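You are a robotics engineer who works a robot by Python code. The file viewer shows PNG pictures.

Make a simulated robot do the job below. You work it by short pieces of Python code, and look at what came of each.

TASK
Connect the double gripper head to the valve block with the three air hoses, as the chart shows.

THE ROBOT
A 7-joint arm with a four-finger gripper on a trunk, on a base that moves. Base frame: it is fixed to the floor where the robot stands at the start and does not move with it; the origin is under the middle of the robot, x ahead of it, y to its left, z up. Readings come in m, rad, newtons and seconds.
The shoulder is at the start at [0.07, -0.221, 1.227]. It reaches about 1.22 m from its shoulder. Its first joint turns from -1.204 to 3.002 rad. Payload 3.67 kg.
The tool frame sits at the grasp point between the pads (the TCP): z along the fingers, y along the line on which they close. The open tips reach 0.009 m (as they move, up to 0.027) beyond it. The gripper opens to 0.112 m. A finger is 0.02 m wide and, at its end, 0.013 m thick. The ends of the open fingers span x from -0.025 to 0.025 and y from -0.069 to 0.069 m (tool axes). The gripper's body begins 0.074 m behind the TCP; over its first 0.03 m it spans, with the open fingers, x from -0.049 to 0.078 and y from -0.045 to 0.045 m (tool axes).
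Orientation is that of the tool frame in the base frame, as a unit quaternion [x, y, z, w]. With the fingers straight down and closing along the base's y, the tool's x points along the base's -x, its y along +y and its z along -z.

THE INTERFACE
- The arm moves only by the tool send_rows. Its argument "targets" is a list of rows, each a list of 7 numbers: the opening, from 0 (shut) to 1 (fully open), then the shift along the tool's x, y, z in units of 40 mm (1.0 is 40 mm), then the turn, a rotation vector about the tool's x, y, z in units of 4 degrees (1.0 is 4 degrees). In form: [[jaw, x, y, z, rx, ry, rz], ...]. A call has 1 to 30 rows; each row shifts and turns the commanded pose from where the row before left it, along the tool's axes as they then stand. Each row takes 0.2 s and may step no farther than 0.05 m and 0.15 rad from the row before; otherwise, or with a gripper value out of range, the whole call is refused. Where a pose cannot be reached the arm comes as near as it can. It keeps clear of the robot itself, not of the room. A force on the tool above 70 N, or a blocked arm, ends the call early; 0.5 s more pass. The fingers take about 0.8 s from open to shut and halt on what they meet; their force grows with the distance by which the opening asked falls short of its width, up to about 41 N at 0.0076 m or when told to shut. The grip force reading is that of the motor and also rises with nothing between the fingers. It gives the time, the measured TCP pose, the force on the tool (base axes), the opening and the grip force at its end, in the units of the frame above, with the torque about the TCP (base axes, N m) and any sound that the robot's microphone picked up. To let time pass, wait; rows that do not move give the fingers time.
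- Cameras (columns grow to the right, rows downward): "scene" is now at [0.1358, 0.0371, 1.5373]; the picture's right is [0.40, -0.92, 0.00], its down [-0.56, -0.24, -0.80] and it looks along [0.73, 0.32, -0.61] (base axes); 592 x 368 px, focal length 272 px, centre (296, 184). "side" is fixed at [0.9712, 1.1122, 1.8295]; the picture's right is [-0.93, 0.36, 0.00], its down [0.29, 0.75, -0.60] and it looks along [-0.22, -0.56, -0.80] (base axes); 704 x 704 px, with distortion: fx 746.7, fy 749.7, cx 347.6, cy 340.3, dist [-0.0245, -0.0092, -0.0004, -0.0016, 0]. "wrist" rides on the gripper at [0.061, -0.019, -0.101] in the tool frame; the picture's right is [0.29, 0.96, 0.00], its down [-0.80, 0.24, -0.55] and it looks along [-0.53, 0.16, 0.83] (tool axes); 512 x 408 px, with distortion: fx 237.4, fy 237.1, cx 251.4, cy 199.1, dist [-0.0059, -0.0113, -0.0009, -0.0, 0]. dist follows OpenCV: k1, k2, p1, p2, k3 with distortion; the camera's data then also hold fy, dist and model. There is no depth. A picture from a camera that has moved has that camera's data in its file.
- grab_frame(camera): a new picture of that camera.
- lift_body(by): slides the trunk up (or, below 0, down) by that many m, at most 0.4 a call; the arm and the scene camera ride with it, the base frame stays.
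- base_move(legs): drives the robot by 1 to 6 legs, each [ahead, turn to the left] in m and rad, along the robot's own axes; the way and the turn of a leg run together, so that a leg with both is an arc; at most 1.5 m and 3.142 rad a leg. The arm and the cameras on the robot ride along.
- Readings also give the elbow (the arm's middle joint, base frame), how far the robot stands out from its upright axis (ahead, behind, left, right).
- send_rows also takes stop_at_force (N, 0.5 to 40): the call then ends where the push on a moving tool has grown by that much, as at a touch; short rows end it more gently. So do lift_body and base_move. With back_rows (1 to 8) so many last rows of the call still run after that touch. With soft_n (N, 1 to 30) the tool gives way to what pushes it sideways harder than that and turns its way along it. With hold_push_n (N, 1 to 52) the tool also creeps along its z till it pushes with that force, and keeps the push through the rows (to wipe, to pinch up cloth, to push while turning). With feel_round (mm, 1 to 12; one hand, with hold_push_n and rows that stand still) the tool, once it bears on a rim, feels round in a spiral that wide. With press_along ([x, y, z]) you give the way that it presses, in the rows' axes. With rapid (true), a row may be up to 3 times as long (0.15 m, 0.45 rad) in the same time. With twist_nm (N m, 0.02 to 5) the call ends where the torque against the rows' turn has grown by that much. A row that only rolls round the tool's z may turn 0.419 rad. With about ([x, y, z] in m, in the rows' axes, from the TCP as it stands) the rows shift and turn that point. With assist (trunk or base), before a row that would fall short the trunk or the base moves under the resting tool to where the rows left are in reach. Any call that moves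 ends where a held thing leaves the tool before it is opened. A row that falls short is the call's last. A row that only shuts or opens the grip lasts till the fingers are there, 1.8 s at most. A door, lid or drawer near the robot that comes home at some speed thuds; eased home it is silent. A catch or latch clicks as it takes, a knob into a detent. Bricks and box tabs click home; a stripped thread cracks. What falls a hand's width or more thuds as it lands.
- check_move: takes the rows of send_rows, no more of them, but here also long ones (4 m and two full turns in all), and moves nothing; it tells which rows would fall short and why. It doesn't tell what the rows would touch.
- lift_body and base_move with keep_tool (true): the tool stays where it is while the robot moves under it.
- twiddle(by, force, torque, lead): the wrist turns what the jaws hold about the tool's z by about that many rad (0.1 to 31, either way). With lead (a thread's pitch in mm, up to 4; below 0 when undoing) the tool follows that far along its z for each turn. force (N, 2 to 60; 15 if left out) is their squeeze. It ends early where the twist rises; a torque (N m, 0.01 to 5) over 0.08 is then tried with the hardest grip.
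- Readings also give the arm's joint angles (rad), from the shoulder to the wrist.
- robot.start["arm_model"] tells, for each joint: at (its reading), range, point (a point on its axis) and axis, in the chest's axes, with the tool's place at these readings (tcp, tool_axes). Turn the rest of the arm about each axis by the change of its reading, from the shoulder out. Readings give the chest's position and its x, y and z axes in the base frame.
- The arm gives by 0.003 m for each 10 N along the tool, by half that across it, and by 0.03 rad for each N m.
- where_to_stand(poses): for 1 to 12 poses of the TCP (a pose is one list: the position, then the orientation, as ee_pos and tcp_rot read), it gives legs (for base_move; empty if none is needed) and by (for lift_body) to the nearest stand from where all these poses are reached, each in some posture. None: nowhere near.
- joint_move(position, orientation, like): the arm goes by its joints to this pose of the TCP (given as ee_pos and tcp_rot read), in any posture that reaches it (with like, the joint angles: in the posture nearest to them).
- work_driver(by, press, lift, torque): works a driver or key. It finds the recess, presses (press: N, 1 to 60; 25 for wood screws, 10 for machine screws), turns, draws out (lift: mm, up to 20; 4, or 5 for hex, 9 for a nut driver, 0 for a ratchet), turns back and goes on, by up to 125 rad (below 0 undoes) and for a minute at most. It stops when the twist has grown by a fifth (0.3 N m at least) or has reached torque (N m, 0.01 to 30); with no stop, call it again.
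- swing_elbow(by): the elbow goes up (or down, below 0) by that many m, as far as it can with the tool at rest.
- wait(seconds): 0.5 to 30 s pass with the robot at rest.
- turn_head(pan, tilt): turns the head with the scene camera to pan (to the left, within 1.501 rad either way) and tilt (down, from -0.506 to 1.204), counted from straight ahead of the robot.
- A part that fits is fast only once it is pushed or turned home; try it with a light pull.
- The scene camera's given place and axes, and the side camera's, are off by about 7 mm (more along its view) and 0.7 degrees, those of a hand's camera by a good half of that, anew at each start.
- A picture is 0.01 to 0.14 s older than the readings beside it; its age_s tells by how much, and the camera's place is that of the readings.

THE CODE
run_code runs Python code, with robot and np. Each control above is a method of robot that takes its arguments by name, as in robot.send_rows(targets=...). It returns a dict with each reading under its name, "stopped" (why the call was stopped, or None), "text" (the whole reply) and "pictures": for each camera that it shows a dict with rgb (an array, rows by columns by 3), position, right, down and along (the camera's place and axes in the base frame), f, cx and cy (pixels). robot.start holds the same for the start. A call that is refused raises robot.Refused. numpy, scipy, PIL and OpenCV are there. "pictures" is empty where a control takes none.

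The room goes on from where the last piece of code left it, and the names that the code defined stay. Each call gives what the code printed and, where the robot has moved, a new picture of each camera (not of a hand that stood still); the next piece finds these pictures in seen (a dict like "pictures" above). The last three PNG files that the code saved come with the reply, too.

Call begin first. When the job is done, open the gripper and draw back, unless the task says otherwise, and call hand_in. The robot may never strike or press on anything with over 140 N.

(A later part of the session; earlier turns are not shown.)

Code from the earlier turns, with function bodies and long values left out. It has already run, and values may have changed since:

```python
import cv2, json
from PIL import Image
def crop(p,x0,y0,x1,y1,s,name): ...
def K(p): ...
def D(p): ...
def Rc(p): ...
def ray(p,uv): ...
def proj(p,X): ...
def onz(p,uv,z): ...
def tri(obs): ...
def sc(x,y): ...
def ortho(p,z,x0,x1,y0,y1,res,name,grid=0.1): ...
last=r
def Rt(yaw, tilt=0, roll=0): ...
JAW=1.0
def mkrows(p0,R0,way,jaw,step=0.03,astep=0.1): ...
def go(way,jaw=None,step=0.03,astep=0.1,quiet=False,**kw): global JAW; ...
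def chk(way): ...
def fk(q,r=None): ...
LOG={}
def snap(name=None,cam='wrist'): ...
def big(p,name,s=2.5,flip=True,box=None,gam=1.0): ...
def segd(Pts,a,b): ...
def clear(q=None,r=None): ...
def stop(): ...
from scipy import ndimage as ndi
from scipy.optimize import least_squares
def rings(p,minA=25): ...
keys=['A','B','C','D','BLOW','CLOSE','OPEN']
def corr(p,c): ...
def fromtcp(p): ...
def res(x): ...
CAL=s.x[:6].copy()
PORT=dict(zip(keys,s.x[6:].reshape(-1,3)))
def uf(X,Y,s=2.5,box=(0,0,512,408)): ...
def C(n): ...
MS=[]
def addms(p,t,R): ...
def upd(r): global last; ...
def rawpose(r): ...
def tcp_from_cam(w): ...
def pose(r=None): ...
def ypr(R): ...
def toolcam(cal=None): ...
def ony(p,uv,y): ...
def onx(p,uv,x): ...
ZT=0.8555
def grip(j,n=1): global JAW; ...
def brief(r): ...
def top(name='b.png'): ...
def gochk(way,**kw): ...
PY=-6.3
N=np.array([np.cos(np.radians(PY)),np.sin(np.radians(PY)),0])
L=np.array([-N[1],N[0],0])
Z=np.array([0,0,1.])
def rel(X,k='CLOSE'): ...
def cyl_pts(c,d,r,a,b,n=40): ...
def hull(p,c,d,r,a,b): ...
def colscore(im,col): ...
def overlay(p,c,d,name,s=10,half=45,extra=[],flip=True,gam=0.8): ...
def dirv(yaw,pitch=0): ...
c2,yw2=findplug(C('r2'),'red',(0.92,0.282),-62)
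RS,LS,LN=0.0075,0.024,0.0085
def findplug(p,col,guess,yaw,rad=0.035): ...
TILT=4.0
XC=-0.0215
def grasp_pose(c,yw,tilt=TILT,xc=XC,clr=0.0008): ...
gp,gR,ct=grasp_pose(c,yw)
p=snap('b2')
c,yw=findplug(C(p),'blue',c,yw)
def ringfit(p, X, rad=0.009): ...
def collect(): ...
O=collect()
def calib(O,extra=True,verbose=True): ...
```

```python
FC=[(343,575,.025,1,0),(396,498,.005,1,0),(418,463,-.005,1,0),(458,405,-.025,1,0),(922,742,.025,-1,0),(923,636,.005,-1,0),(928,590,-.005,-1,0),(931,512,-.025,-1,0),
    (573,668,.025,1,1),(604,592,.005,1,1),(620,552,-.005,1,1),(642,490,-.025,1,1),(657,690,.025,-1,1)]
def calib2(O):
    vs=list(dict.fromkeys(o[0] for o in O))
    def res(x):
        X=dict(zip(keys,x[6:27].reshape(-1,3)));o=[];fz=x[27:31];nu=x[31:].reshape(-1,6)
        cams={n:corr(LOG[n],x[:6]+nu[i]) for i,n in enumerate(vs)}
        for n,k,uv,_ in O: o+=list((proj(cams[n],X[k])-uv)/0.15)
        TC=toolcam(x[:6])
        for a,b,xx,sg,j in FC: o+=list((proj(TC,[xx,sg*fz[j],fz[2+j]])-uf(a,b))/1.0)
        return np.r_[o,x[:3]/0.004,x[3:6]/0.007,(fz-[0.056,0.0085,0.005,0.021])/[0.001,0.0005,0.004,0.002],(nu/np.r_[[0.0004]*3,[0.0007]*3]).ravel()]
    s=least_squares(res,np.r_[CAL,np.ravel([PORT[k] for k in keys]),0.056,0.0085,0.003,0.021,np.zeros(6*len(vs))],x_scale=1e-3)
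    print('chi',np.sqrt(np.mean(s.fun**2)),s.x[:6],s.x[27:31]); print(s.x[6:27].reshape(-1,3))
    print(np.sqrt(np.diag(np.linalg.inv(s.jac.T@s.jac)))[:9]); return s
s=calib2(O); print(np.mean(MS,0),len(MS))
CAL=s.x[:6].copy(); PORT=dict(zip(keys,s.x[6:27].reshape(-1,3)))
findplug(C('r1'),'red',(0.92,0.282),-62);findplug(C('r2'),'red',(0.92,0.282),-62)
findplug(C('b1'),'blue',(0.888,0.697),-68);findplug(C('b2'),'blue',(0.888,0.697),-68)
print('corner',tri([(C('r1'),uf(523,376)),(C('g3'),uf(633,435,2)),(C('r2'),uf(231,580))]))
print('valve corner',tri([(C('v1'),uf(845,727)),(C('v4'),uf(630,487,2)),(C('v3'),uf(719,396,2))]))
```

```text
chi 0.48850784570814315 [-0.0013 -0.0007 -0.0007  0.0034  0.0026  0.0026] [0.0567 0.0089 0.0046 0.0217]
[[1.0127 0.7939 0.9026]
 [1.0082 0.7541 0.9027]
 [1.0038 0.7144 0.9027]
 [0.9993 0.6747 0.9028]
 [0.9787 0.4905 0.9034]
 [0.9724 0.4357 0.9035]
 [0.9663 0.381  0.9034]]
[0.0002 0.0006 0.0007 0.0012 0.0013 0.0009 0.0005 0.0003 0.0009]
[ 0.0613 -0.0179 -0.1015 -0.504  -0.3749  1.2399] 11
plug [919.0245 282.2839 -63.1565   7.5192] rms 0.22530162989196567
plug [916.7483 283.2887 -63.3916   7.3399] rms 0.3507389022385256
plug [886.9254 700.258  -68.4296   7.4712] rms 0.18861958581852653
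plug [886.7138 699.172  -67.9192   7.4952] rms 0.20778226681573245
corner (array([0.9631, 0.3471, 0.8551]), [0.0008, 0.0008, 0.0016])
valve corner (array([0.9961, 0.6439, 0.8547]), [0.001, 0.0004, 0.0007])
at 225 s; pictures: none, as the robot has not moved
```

```python
ZT=0.855
_cache={}
def pose(r=None):
    r=r or last
    key=(r['time_s'],tuple(r['ee_pos']))
    if key not in _cache:
        w=robot.grab_frame(camera='wrist')['pictures']['wrist']
        if tuple(r['ee_pos']) not in [k[1] for k in _cache]: addms(w,*rawpose(r))
        _cache[key]=w
    return tcp_from_cam(_cache[key])
def upd(r):
    global last; last=r; return r
c,yw=findplug(C('b2'),'blue',(0.888,0.697),-68)
gp,gR,ct=grasp_pose(c,yw)
r=go((gp+[0,0,0.012],gR),jaw=0.25,step=0.01)
r=go((gp,gR),step=0.003,stop_at_force=5)
snap('b3')
grip(0.0)
snap('b4')
r=go((pose()[0]+[0,0,0.05],gR),step=0.01)
snap('b5')
Image.fromarray(np.hstack([cv2.resize(LOG[n]['rgb'][110:270,190:320].astype(np.uint8),None,fx=4,fy=4,interpolation=cv2.INTER_CUBIC)[::-1,::-1] for n in ['b3','b4','b5']])).save('a.png')
```

```text
plug [886.9117 698.8727 -67.9164   7.5182] rms 0.19274714822346348
t 226.2 p [0.8792 0.7201 0.8902] ytr [-68.     3.96  -0.16] F [0.4, -0.8, 0.1] T [0.02, 0.02, -0.01] w 0.0281 g 0.0 stop None
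t 227.3 p [0.8784 0.7209 0.8812] ytr [-68.12   3.99  -0.01] F [1.5, -0.3, 4.0] T [-0.09, 0.03, 0.02] w 0.0281 g 0.0 stop None
t 228.1 p [0.8781 0.7217 0.8801] ytr [-68.11   3.9   -0.08] F [0.2, 1.5, 0.9] T [0.02, 0.02, -0.01] w 0.0152 g 40.9 stop None ('mean force', [-0.23, -0.24, 2.34])
t 229.8 p [0.8787 0.7214 0.9295] ytr [-67.64   3.99  -0.06] F [0.3, -1.0, 0.6] T [0.04, 0.04, -0.03] w 0.0146 g 40.6 stop None
at 230 s; pictures: scene, wrist, side, a.png
```

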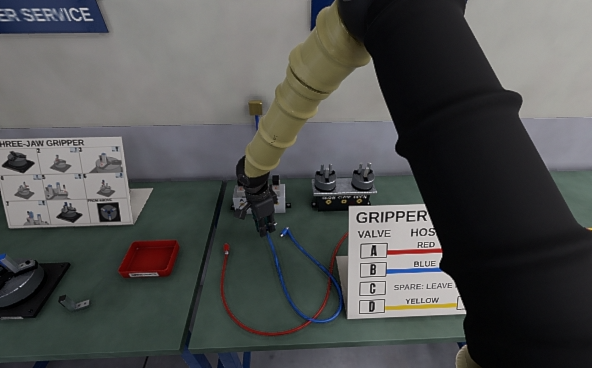

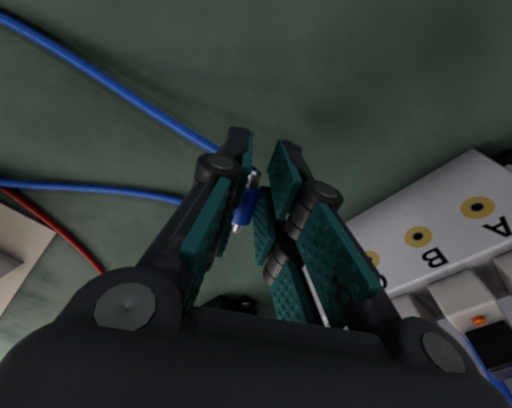

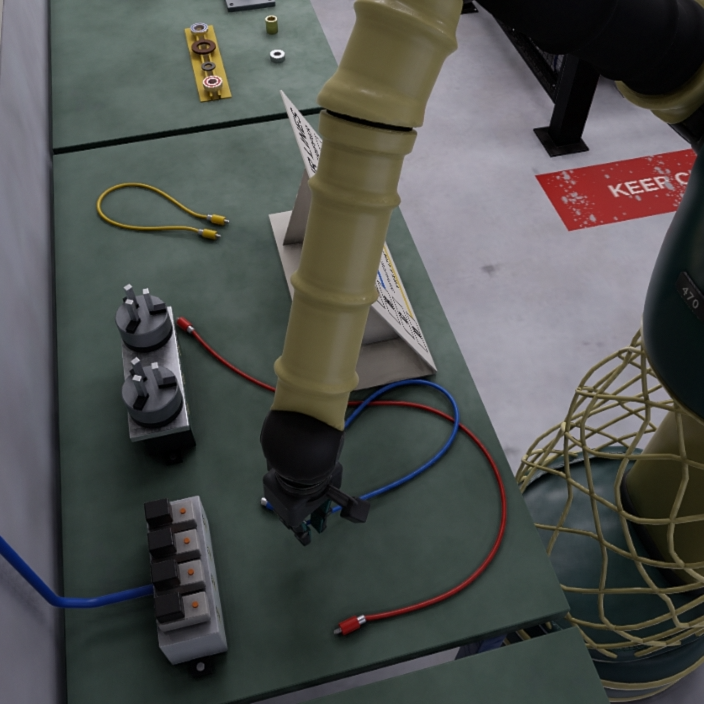

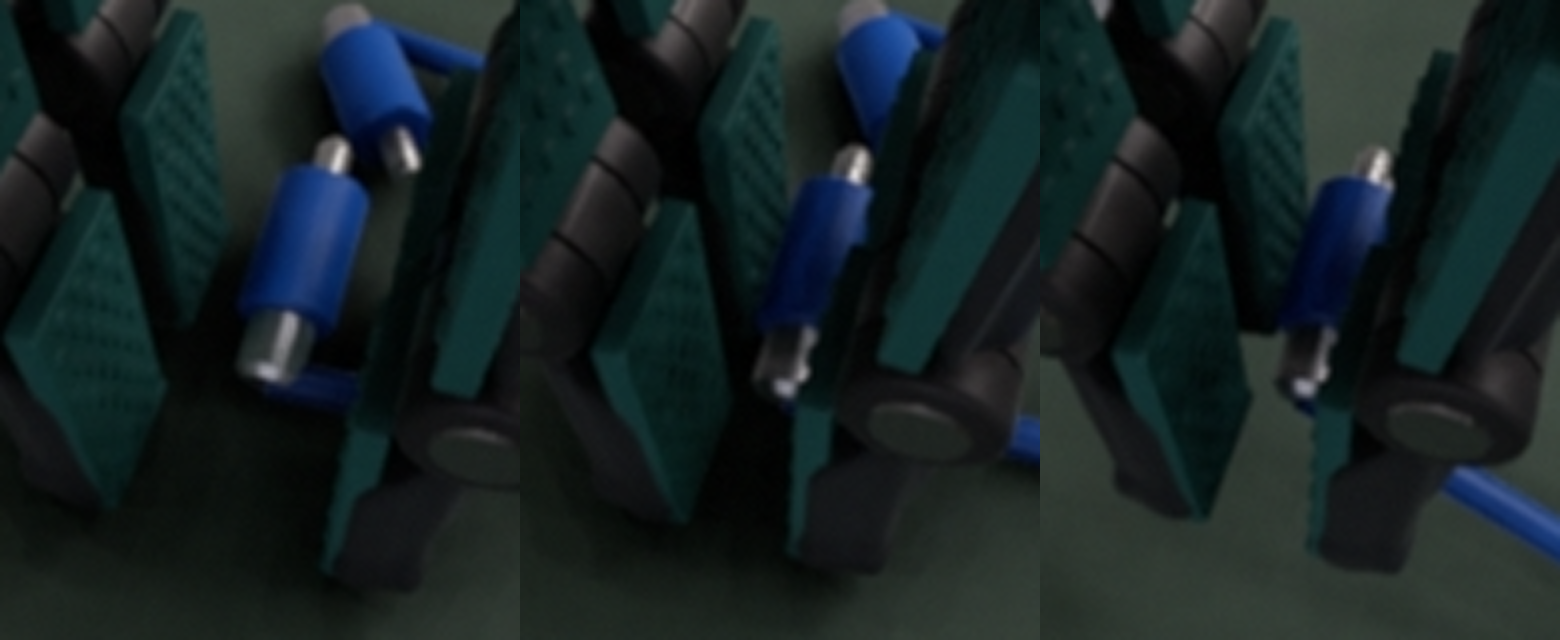

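```python
def tcam(p):
    q=toolcam(); q['rgb']=p['rgb']; q.pop('_r',None); return q
t,R=tcp_from_cam(LOG['b4'])
ct=R.T@(c-t); dt=R.T@dirv(ypr(R)[0]); print(ct,dt)
ct[1]=0
a=overlay(tcam(LOG['b5']),ct,dt,None,s=12,half=40,gam=0.6)
Image.fromarray(a).save('a.png')
```

```text
[-0.0231 -0.0003  0.0192] [-0.9977  0.      0.0679]
at 230 s; pictures: a.png
```

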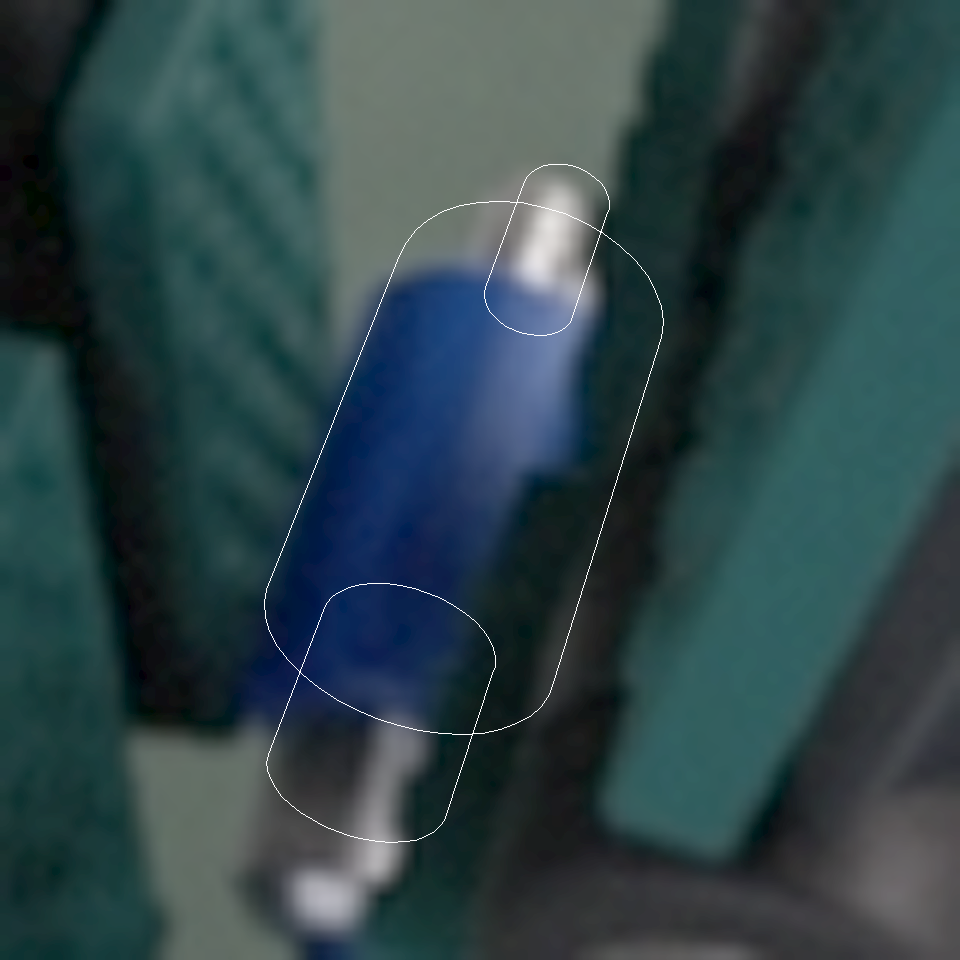

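```python
def dtool(tl): return np.array([-np.cos(np.radians(tl)),0,np.sin(np.radians(tl))])
ims=[overlay(tcam(LOG['b5']),np.array([x,0,z]),dtool(tl),None,s=7,half=40,gam=0.6) for x,z,tl in [(-0.0205,0.018,-4),(-0.0205,0.017,-11),(-0.0215,0.018,-18)]]
Image.fromarray(np.hstack(ims)).save('a.png')
r=go([((0.89,0.73,0.93),Rt(-20,4)),((0.915,0.745,0.90),Rt(12,4))],step=0.01,astep=0.08)
```

```text
t 233.8 p [0.9164 0.7453 0.8995] ytr [11.76  3.9   0.04] F [-0.5, 0.8, -1.3] T [-0.03, 0.0, 0.05] w 0.0146 g 40.9 stop None
at 234 s; pictures: scene, wrist, side, a.png
```

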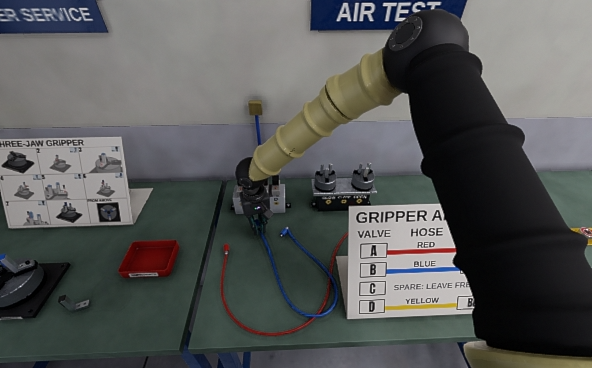

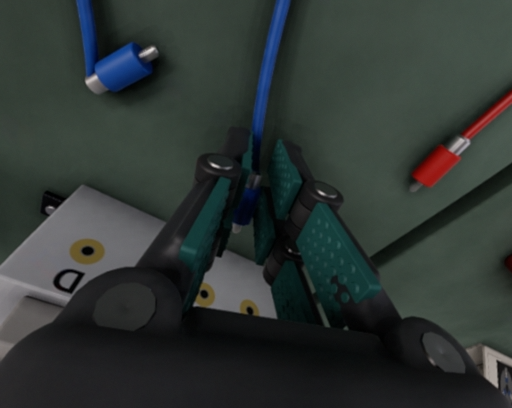

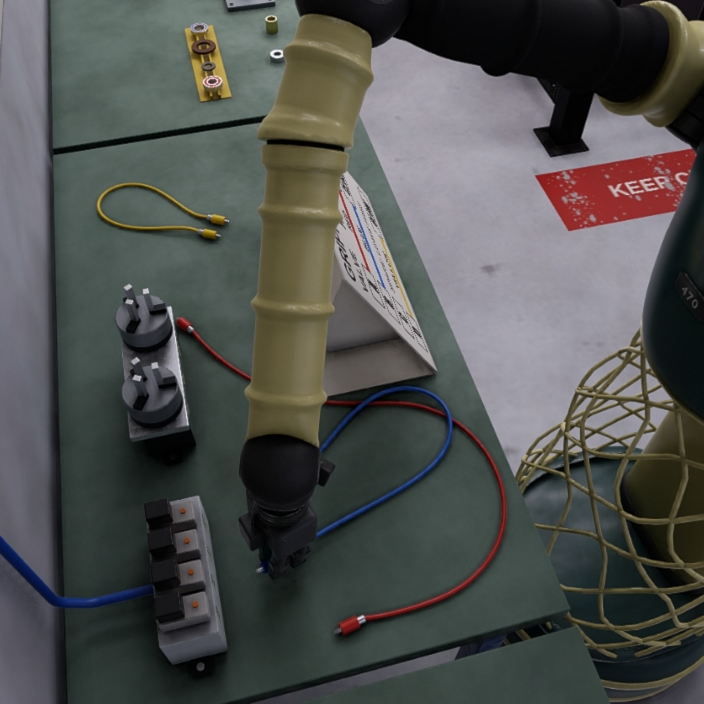

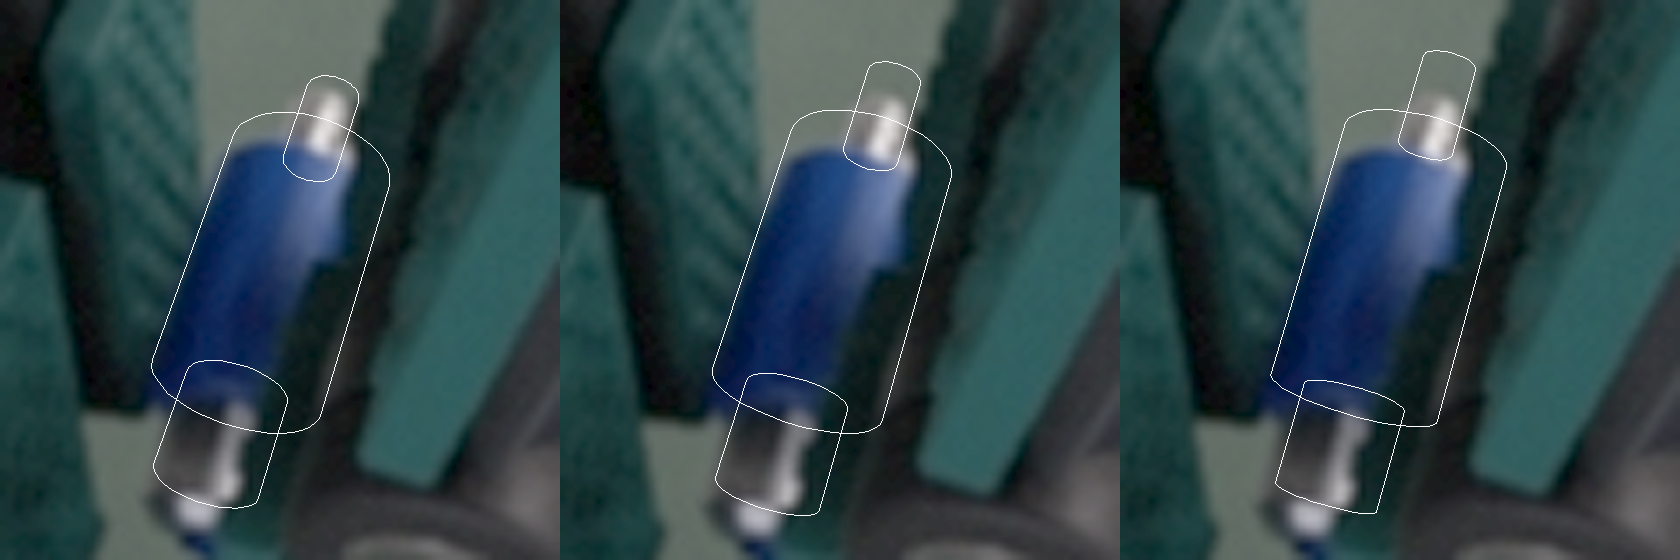

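```python
gR=Rt(12,4)
r=go(((0.915,0.745,0.8795),gR),step=0.003,stop_at_force=3)
grip(0.2); r=upd(robot.wait(seconds=0.5))
p=snap('b6'); 
c,yw=findplug(C(p),'blue',pose()[0]+gR@[-0.02,0,0.018],12); overlay(C(p),c,dirv(yw),'a.png')
t,R=pose(); print(R.T@(c-t))
```

```text
t 236.0 p [0.9142 0.7433 0.8826] ytr [12.06  3.95  0.01] F [-0.3, 0.4, 2.2] T [0.0, 0.02, 0.0] w 0.0146 g 40.8 stop stopped in row 7: the force on the tool changed by as much as was asked; the commanded pose now lies on the row's line, as far along as the tool got
  off by 0.0036 m 0.1 deg
t 236.5 p [0.914  0.7441 0.8817] ytr [12.1   4.2  -0.05] F [1.0, 0.7, -0.1] T [0.02, 0.02, -0.01] w 0.0227 g 0.4 stop None ('mean force', [0.23, 0.3, 0.36])
plug [932.8059 744.8418  10.5874   6.6555] rms 0.24271417713343582
[-0.017  -0.0029  0.0203]
at 237 s; pictures: scene, wrist, side, a.png
```

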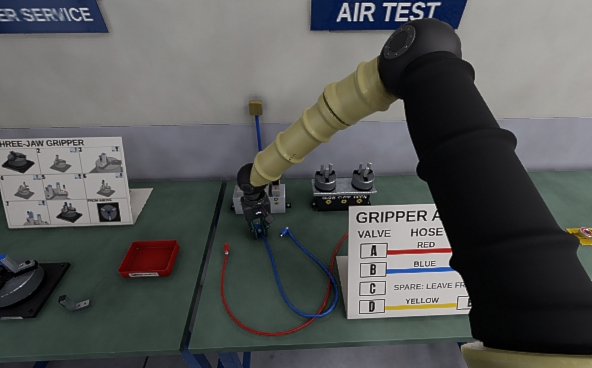

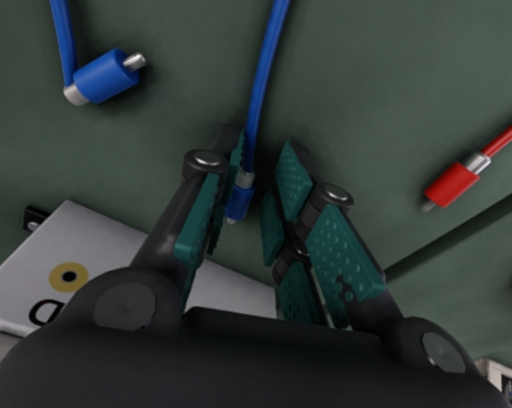

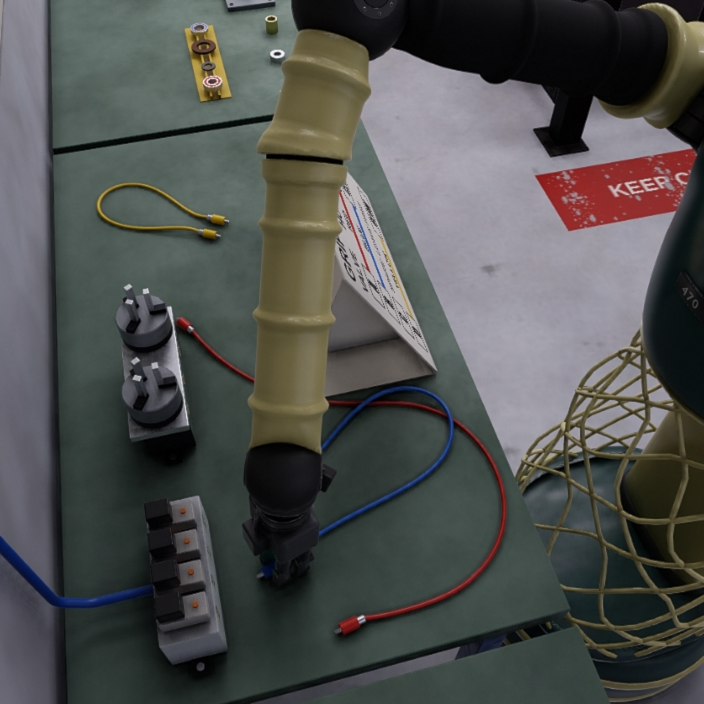

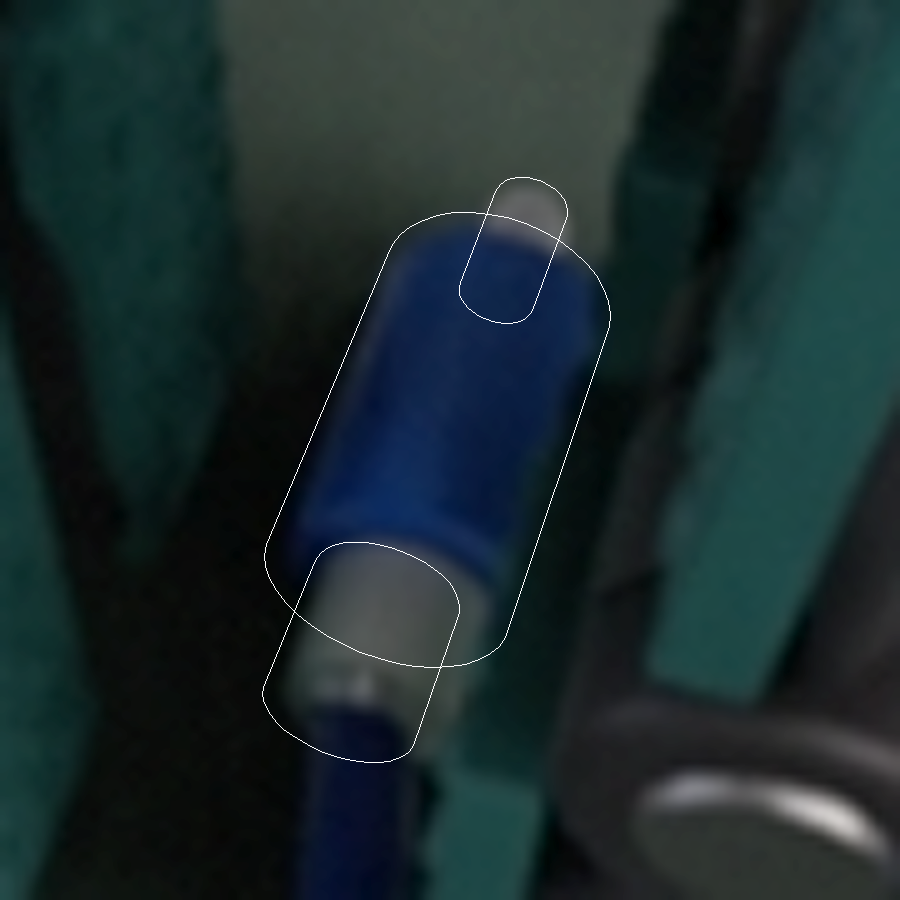

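```python
c=c+0.0008*dirv(yw)+0.0005*dirv(yw-90)
gp,gR,ct=grasp_pose(c,12,xc=-0.0205); gp=gp+0.0015*dirv(102); print(gp)
r=go((gp,gR),step=0.002,stop_at_force=3)
grip(0.0); snap('b7')
r=go((pose()[0]+[0,0,0.04],gR),step=0.01); snap('b8')
t,R=tcp_from_cam(LOG['b7']); ct=R.T@(c-t); print(ct); ct[1]=0
ims=[overlay(tcam(LOG[n]),ct,dtool(4),None,s=10,half=40,gam=0.6) for n in ('b7','b8')]
Image.fromarray(np.hstack(ims)).save('a.png')
```

```text
[0.9121 0.7415 0.879 ]
t 238.0 p [0.912  0.7406 0.8797] ytr [12.08  4.23 -0.  ] F [0.1, 0.1, 0.7] T [-0.01, 0.0, 0.03] w 0.0224 g 0.1 stop None
t 238.5 p [0.9129 0.7419 0.8787] ytr [11.97  4.21  0.  ] F [0.5, 0.2, 0.3] T [-0.02, -0.01, -0.02] w 0.0153 g 41.1 stop None ('mean force', [0.25, 0.06, -0.3])
t 239.9 p [0.9113 0.7419 0.9196] ytr [11.97  4.09 -0.05] F [-1.2, 0.0, 0.1] T [-0.01, 0.0, 0.01] w 0.0153 g 40.6 stop None
[-0.0196 -0.0017  0.0177]
at 240 s; pictures: scene, wrist, side, a.png
```

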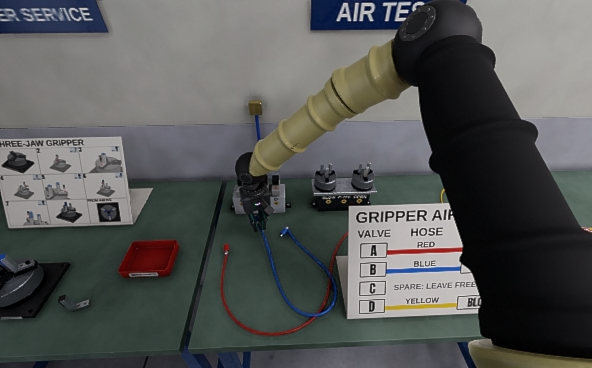

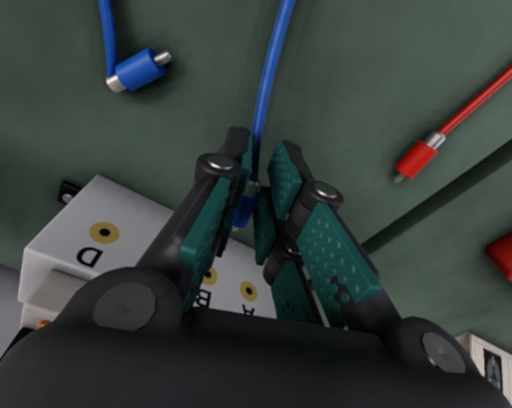

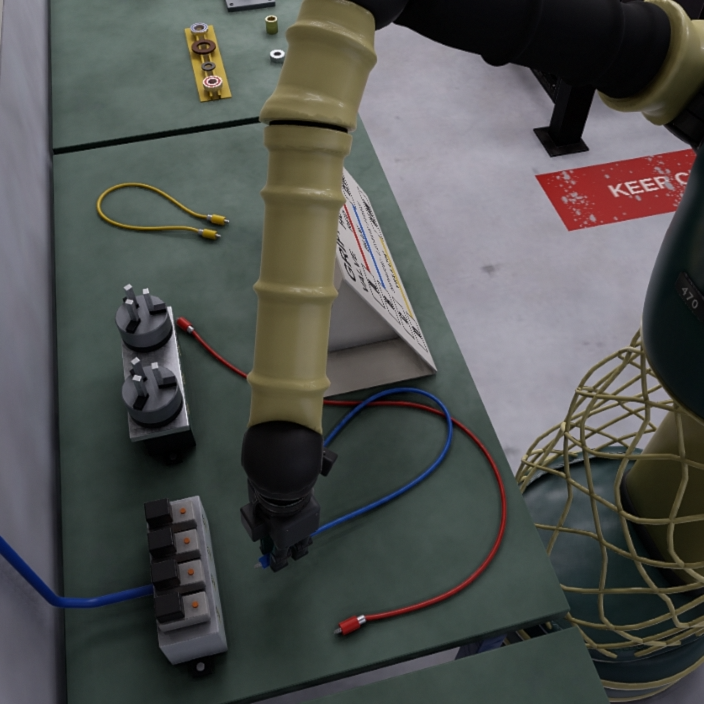

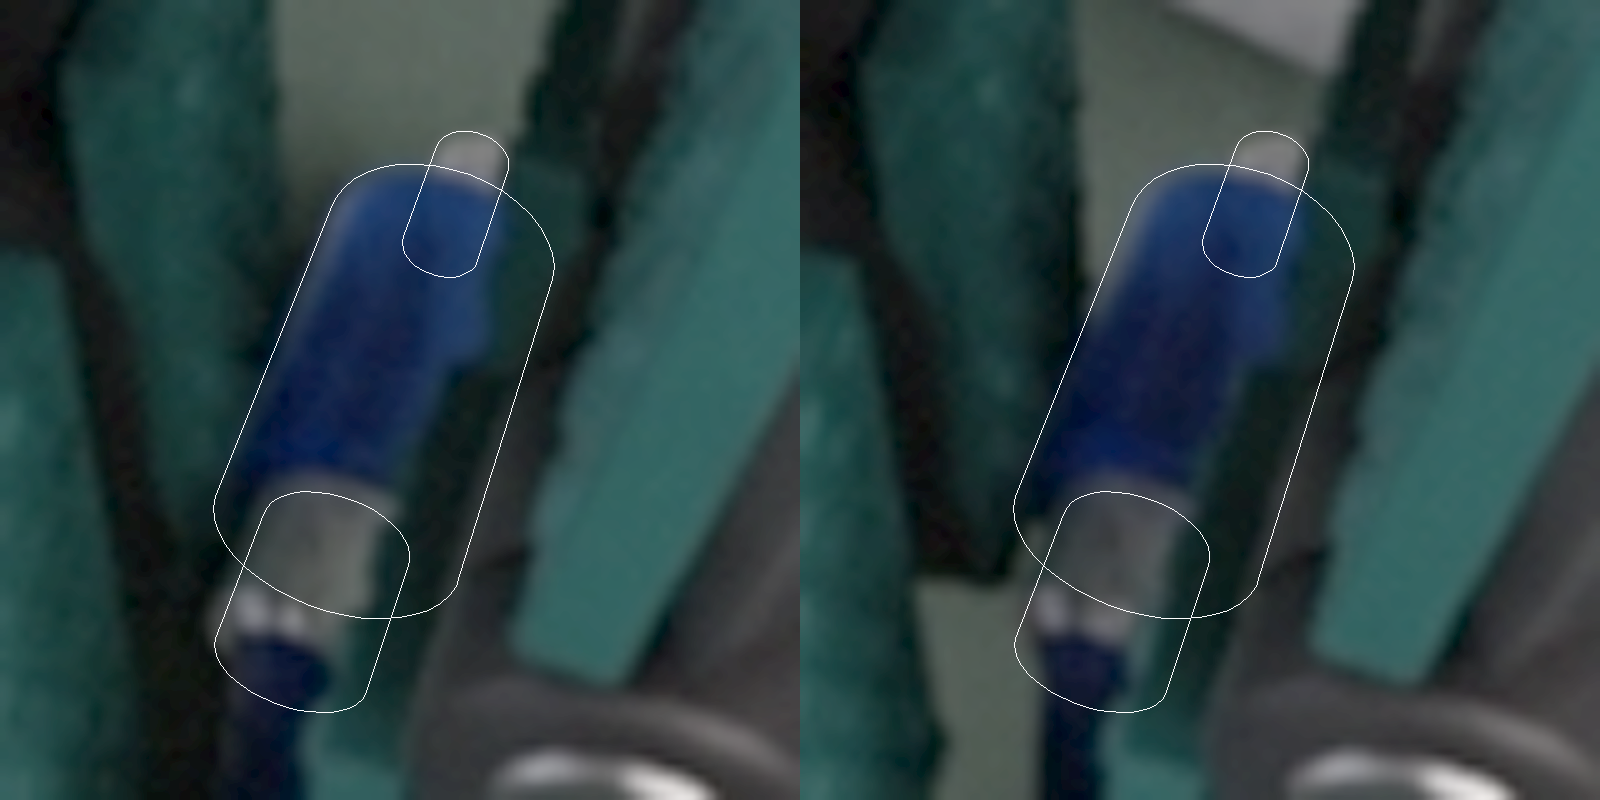

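```python
HELD=dict(c=np.array([-0.0196,0,0.0177]),tl=4.1)
def tip_t(): return HELD['c']+dtool(HELD['tl'])*(LS/2+LN)
def place(k,gap,dl=0,dz=0):
    R=Rt(PY,HELD['tl']); return PORT[k]-gap*N+dl*L+dz*Z-R@tip_t(),R
def tiprel(k):
    t,R=pose(); return rel(t+R@tip_t(),k)
def aimview(k,name,s=10,half=45):
    p=snap(); q=C(p); t,R=tcp_from_cam(p)
    tt=np.linspace(0,2*np.pi,16,endpoint=False)
    ex=list(PORT[k]+0.009*(np.outer(np.cos(tt),L)+np.outer(np.sin(tt),Z)))+[PORT[k]]
    im=overlay(q,t+R@HELD['c'],R@dtool(HELD['tl']),name,s=s,half=half,extra=ex,gam=0.6)
    for kk in keys:
        f=ringfit(q,PORT[kk])
        if f:
            o,d=ray(q,f[0]); X=o+d*((PORT[kk]-o)@N)/(d@N); print('  seen',kk,'offset mm',np.round(rel(X,kk)*1e3,2))
    print('  tip rel mm',np.round(tiprel(k)*1e3,2)); return im
r=go([place('B',0.035)],step=0.01); a=aimview('B',None,half=70,s=6)
r=go([place('B',0.012)],step=0.01); b=aimview('B',None,half=70,s=6); print(clear())
Image.fromarray(np.hstack([a,b])).save('a.png')
```

```text
t 241.3 p [0.9343 0.7609 0.9187] ytr [-6.32  3.79  0.23] F [0.1, -0.5, -0.3] T [-0.01, 0.02, 0.02] w 0.0153 g 41.1 stop None
  seen D offset mm [-0.   -0.03  0.69]
  tip rel mm [-33.02  -1.28  -0.44]
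t 242.4 p [0.9538 0.7605 0.9189] ytr [-6.3   4.14 -0.05] F [-0.4, 0.6, -0.8] T [-0.04, -0.03, 0.02] w 0.0153 g 40.9 stop None
  seen D offset mm [-0.    0.21  0.99]
  tip rel mm [-13.5    0.33   0.05]
{'upper': np.float64(0.256), 'fore': np.float64(0.162), 'hand': np.float64(0.247), 'cam': np.float64(0.246)}
at 242 s; pictures: scene, wrist, side, a.png
```

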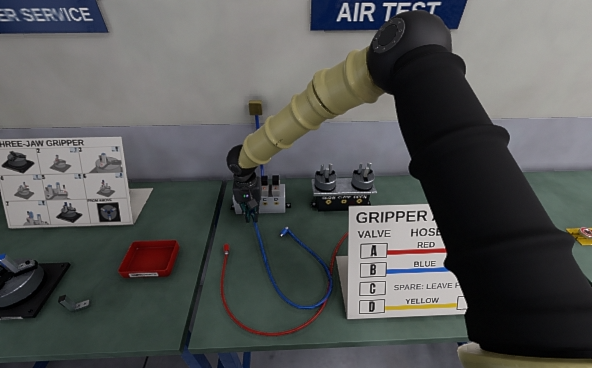

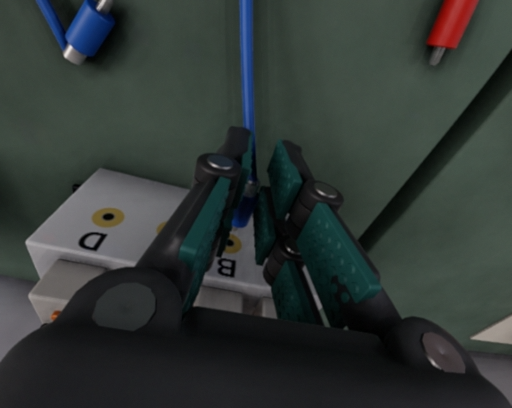

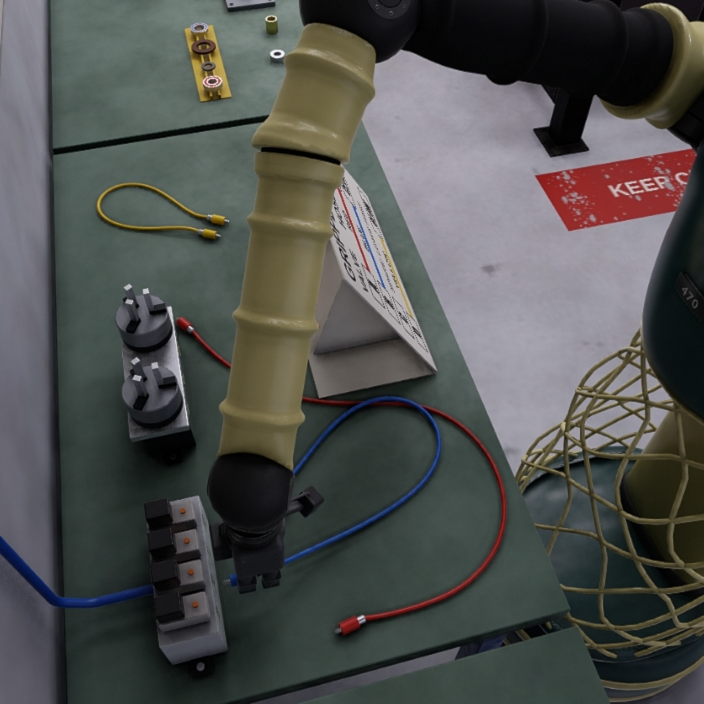

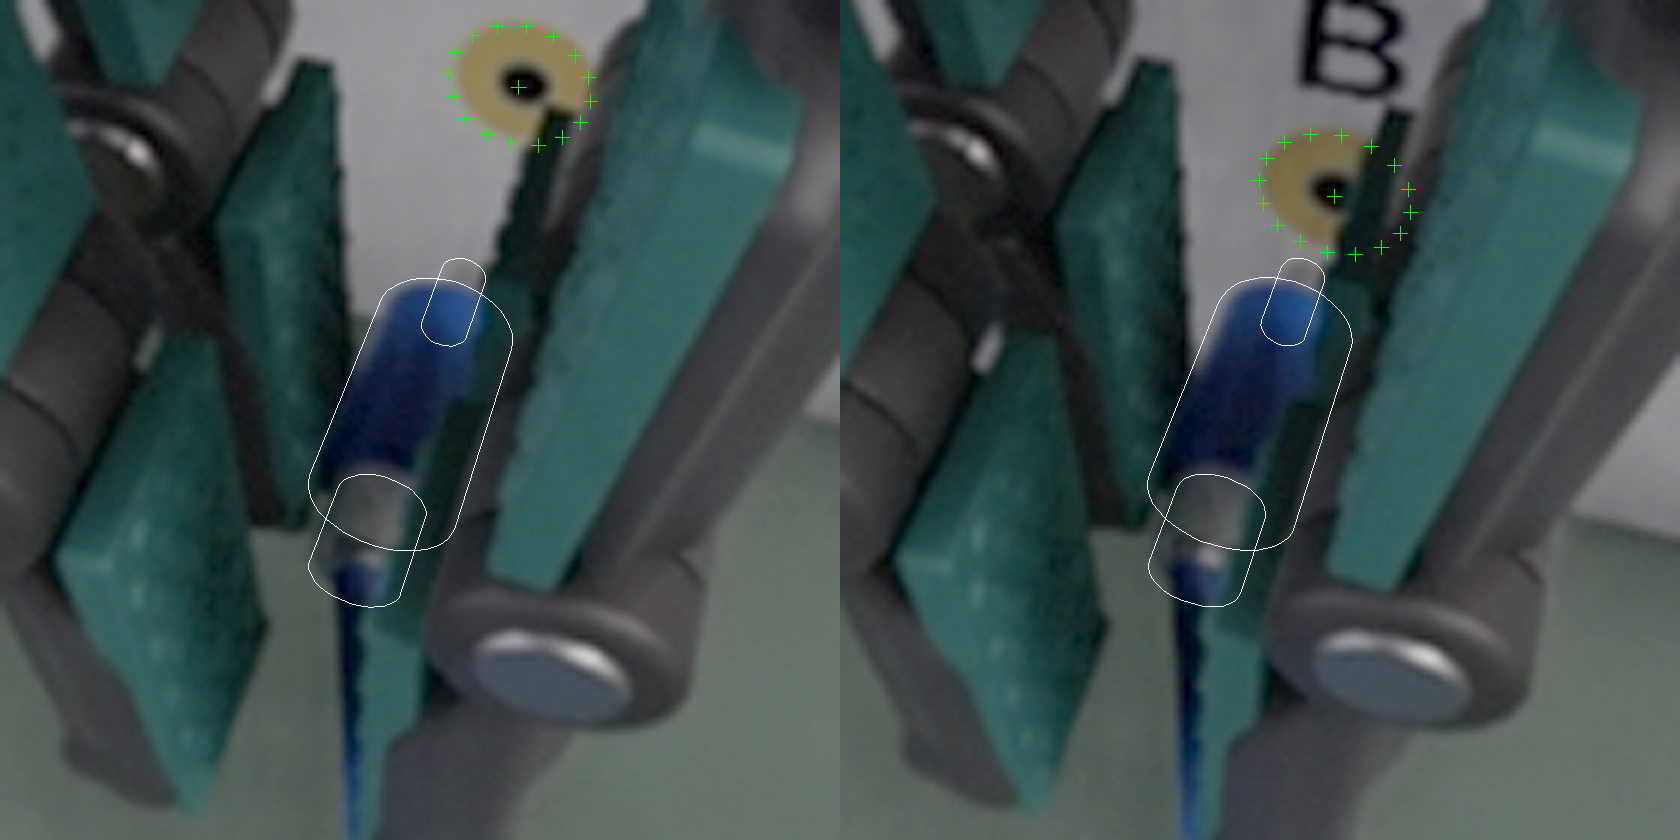

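```python
def nudge(dn=0,dl=0,dz=0,step=0.002,**kw):
    t,R=pose(); d=dn*N+dl*L+dz*Z; n=int(max(1,np.ceil(np.linalg.norm(d)/step)))
    rows=[[float(JAW)]+list(map(float,R.T@d/n/0.04))+[0,0,0]]*n
    return upd(robot.send_rows(targets=rows,**kw))
def st(k,r=None):
    r=r or last
    F=np.array(r.get('mean force',r['contact_force']))
    print('t',r['time_s'],'tip',np.round(tiprel(k)*1e3,1),'F nlz',np.round([F@N,F@L,F[2]],1),'T',r['ft_torque'],'w',r['gripper_width'],'stop',(r['stopped'] or '')[:70],*[ (k,r[k]) for k in r if k not in robot.start and not k.startswith('stopped') and not k.startswith('joints allow') and k!='mean force'])
nudge(0.009,-0.0002,0.0005); st('B')
nudge(0.010,step=0.001,stop_at_force=4); st('B')
upd(robot.wait(seconds=0.5)); st('B')
aimview('B','a.png');
crop(snap(cam='side'),190,540,290,620,10,'b.png')
```

```text
t 243.7 tip [-4.5 -0.   0.5] F nlz [-0.2  0.3 -0.3] T [-0.03, 0.03, -0.01] w 0.0153 stop 
t 244.9 tip [-2.2  1.5  2.4] F nlz [-0.   1.   0.4] T [-0.02, -0.01, 0.04] w 0.0153 stop stopped in row 3: the force on the tool changed by as much as was aske
t 245.4 tip [-4.5  0.5  1.3] F nlz [-0.1 -0.2  0.3] T [0.02, 0.0, 0.04] w 0.0153 stop 
  seen D offset mm [ 0.   -0.7  -0.28]
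  tip rel mm [-4.47  0.47  1.28]
at 245 s; pictures: scene, wrist, side, a.png, b.png
```

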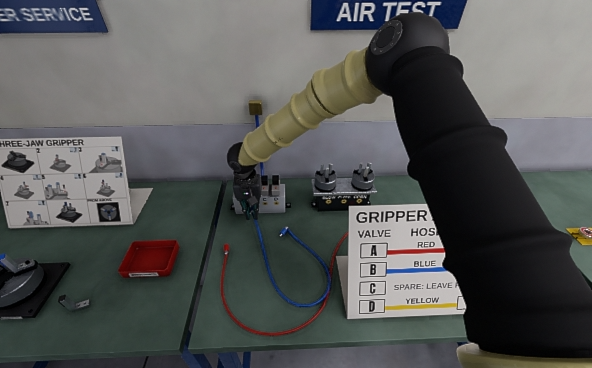

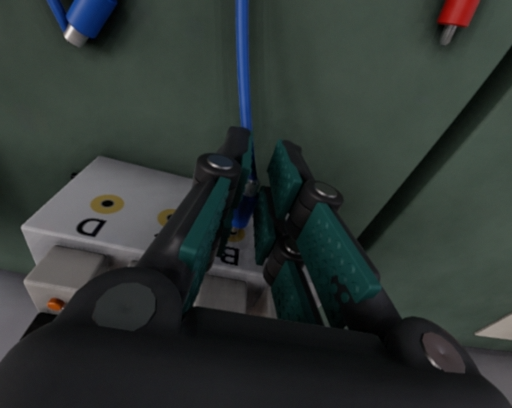

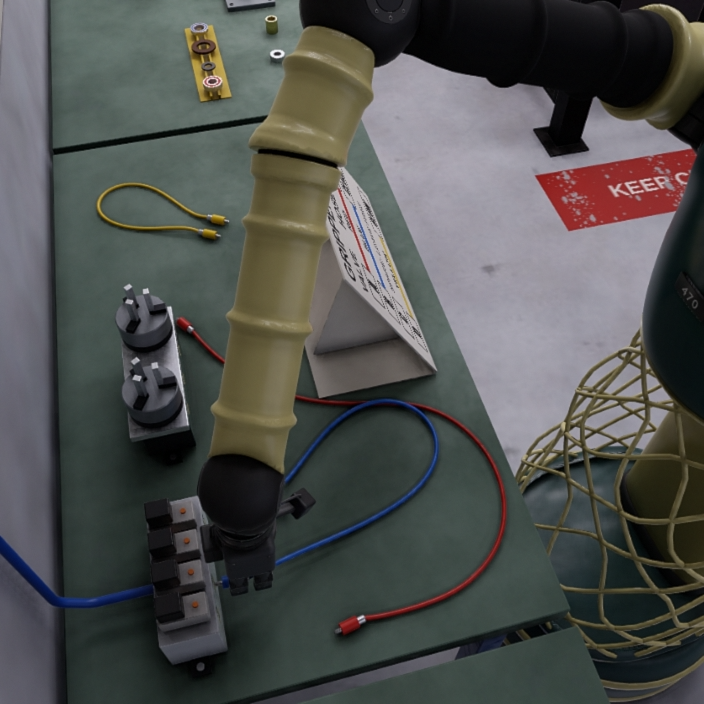

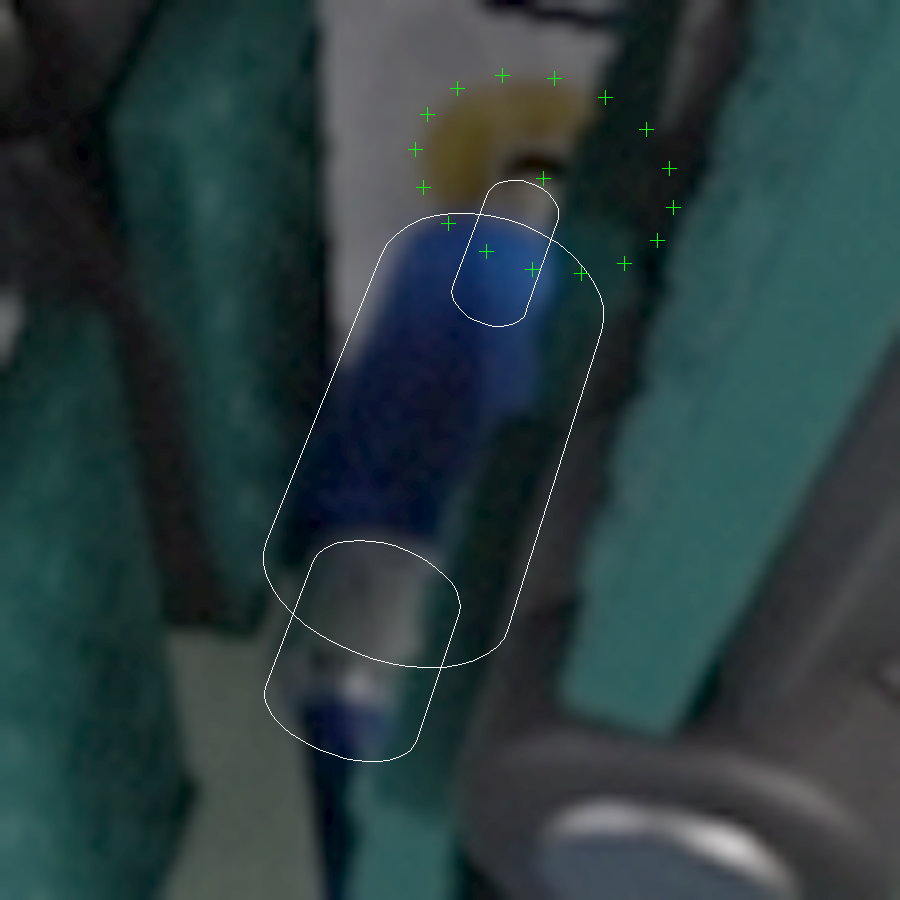

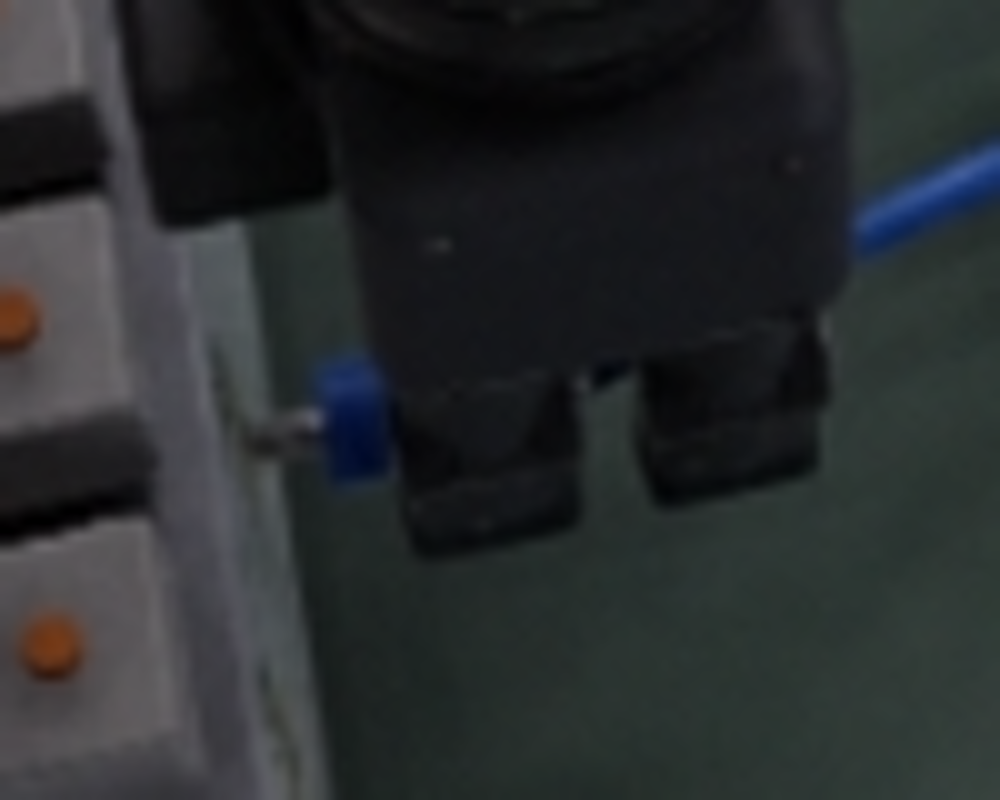

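```python
def press(n,feel=None,rows=5):
    kw=dict(hold_push_n=n,press_along=list(map(float,dtool(HELD['tl']))))
    if feel: kw['feel_round']=feel
    return upd(robot.send_rows(targets=[[float(JAW),0,0,0,0,0,0]]*rows,**kw))
r=press(12,3); st('B'); print(r['text'])
aimview('B','a.png');
crop(snap(cam='side'),190,540,290,620,10,'b.png')
```

```text
t 255.2 tip [2.3 0.1 2.8] F nlz [-7.5 -0.5  0.8] T [0.09, -0.03, 0.16] w 0.0147 stop stopped in row 5: it sank and bears again, or is held from two sides;  ('the tool went since the first touch', [0.0036, -0.0005, 0.0019])
time_s: 255.2
ee_pos: [0.97, 0.7585, 0.9218]
tcp_rot: [0.046, 0.998, -0.028, 0.011]
contact_force: [0.8, 2.3, -0.7]
mean force: [-7.48, 0.32, 0.83]
ft_torque: [0.09, -0.03, 0.16]
gripper_width: 0.0147
grasp_force: 40.7
joint angles: [1.969, 0.031, 0.702, 1.468, 2.155, 0.897, -2.066]
elbow: [0.7227, 0.4814, 1.4392]
joints allow a turn about the tool's z of: [5.411, -1.047]
the tool went since the first touch: [0.0036, -0.0005, 0.0019]
trunk travel left (down, up): [-0.713, 0.127]
robot x, y, heading: [0.1732, 0.7354, -0.061]
stands out: [0.854, 0.28, 0.3, 0.305]
chest position: [0.1727, 0.7304, 1.265]
chest axes: [[0.9982, -0.0595, -0.0003], [0.0595, 0.9982, -0.0004], [0.0003, 0.0003, 1.0]]
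head pan, tilt: [-0.101, 0.7]
stopped in row 5: it sank and bears again, or is held from two sides; the commanded pose is now the measured one
  seen D offset mm [-0.    0.75  2.17]
  tip rel mm [2.3  0.09 2.82]
at 255 s; pictures: scene, wrist, side, a.png, b.png
```

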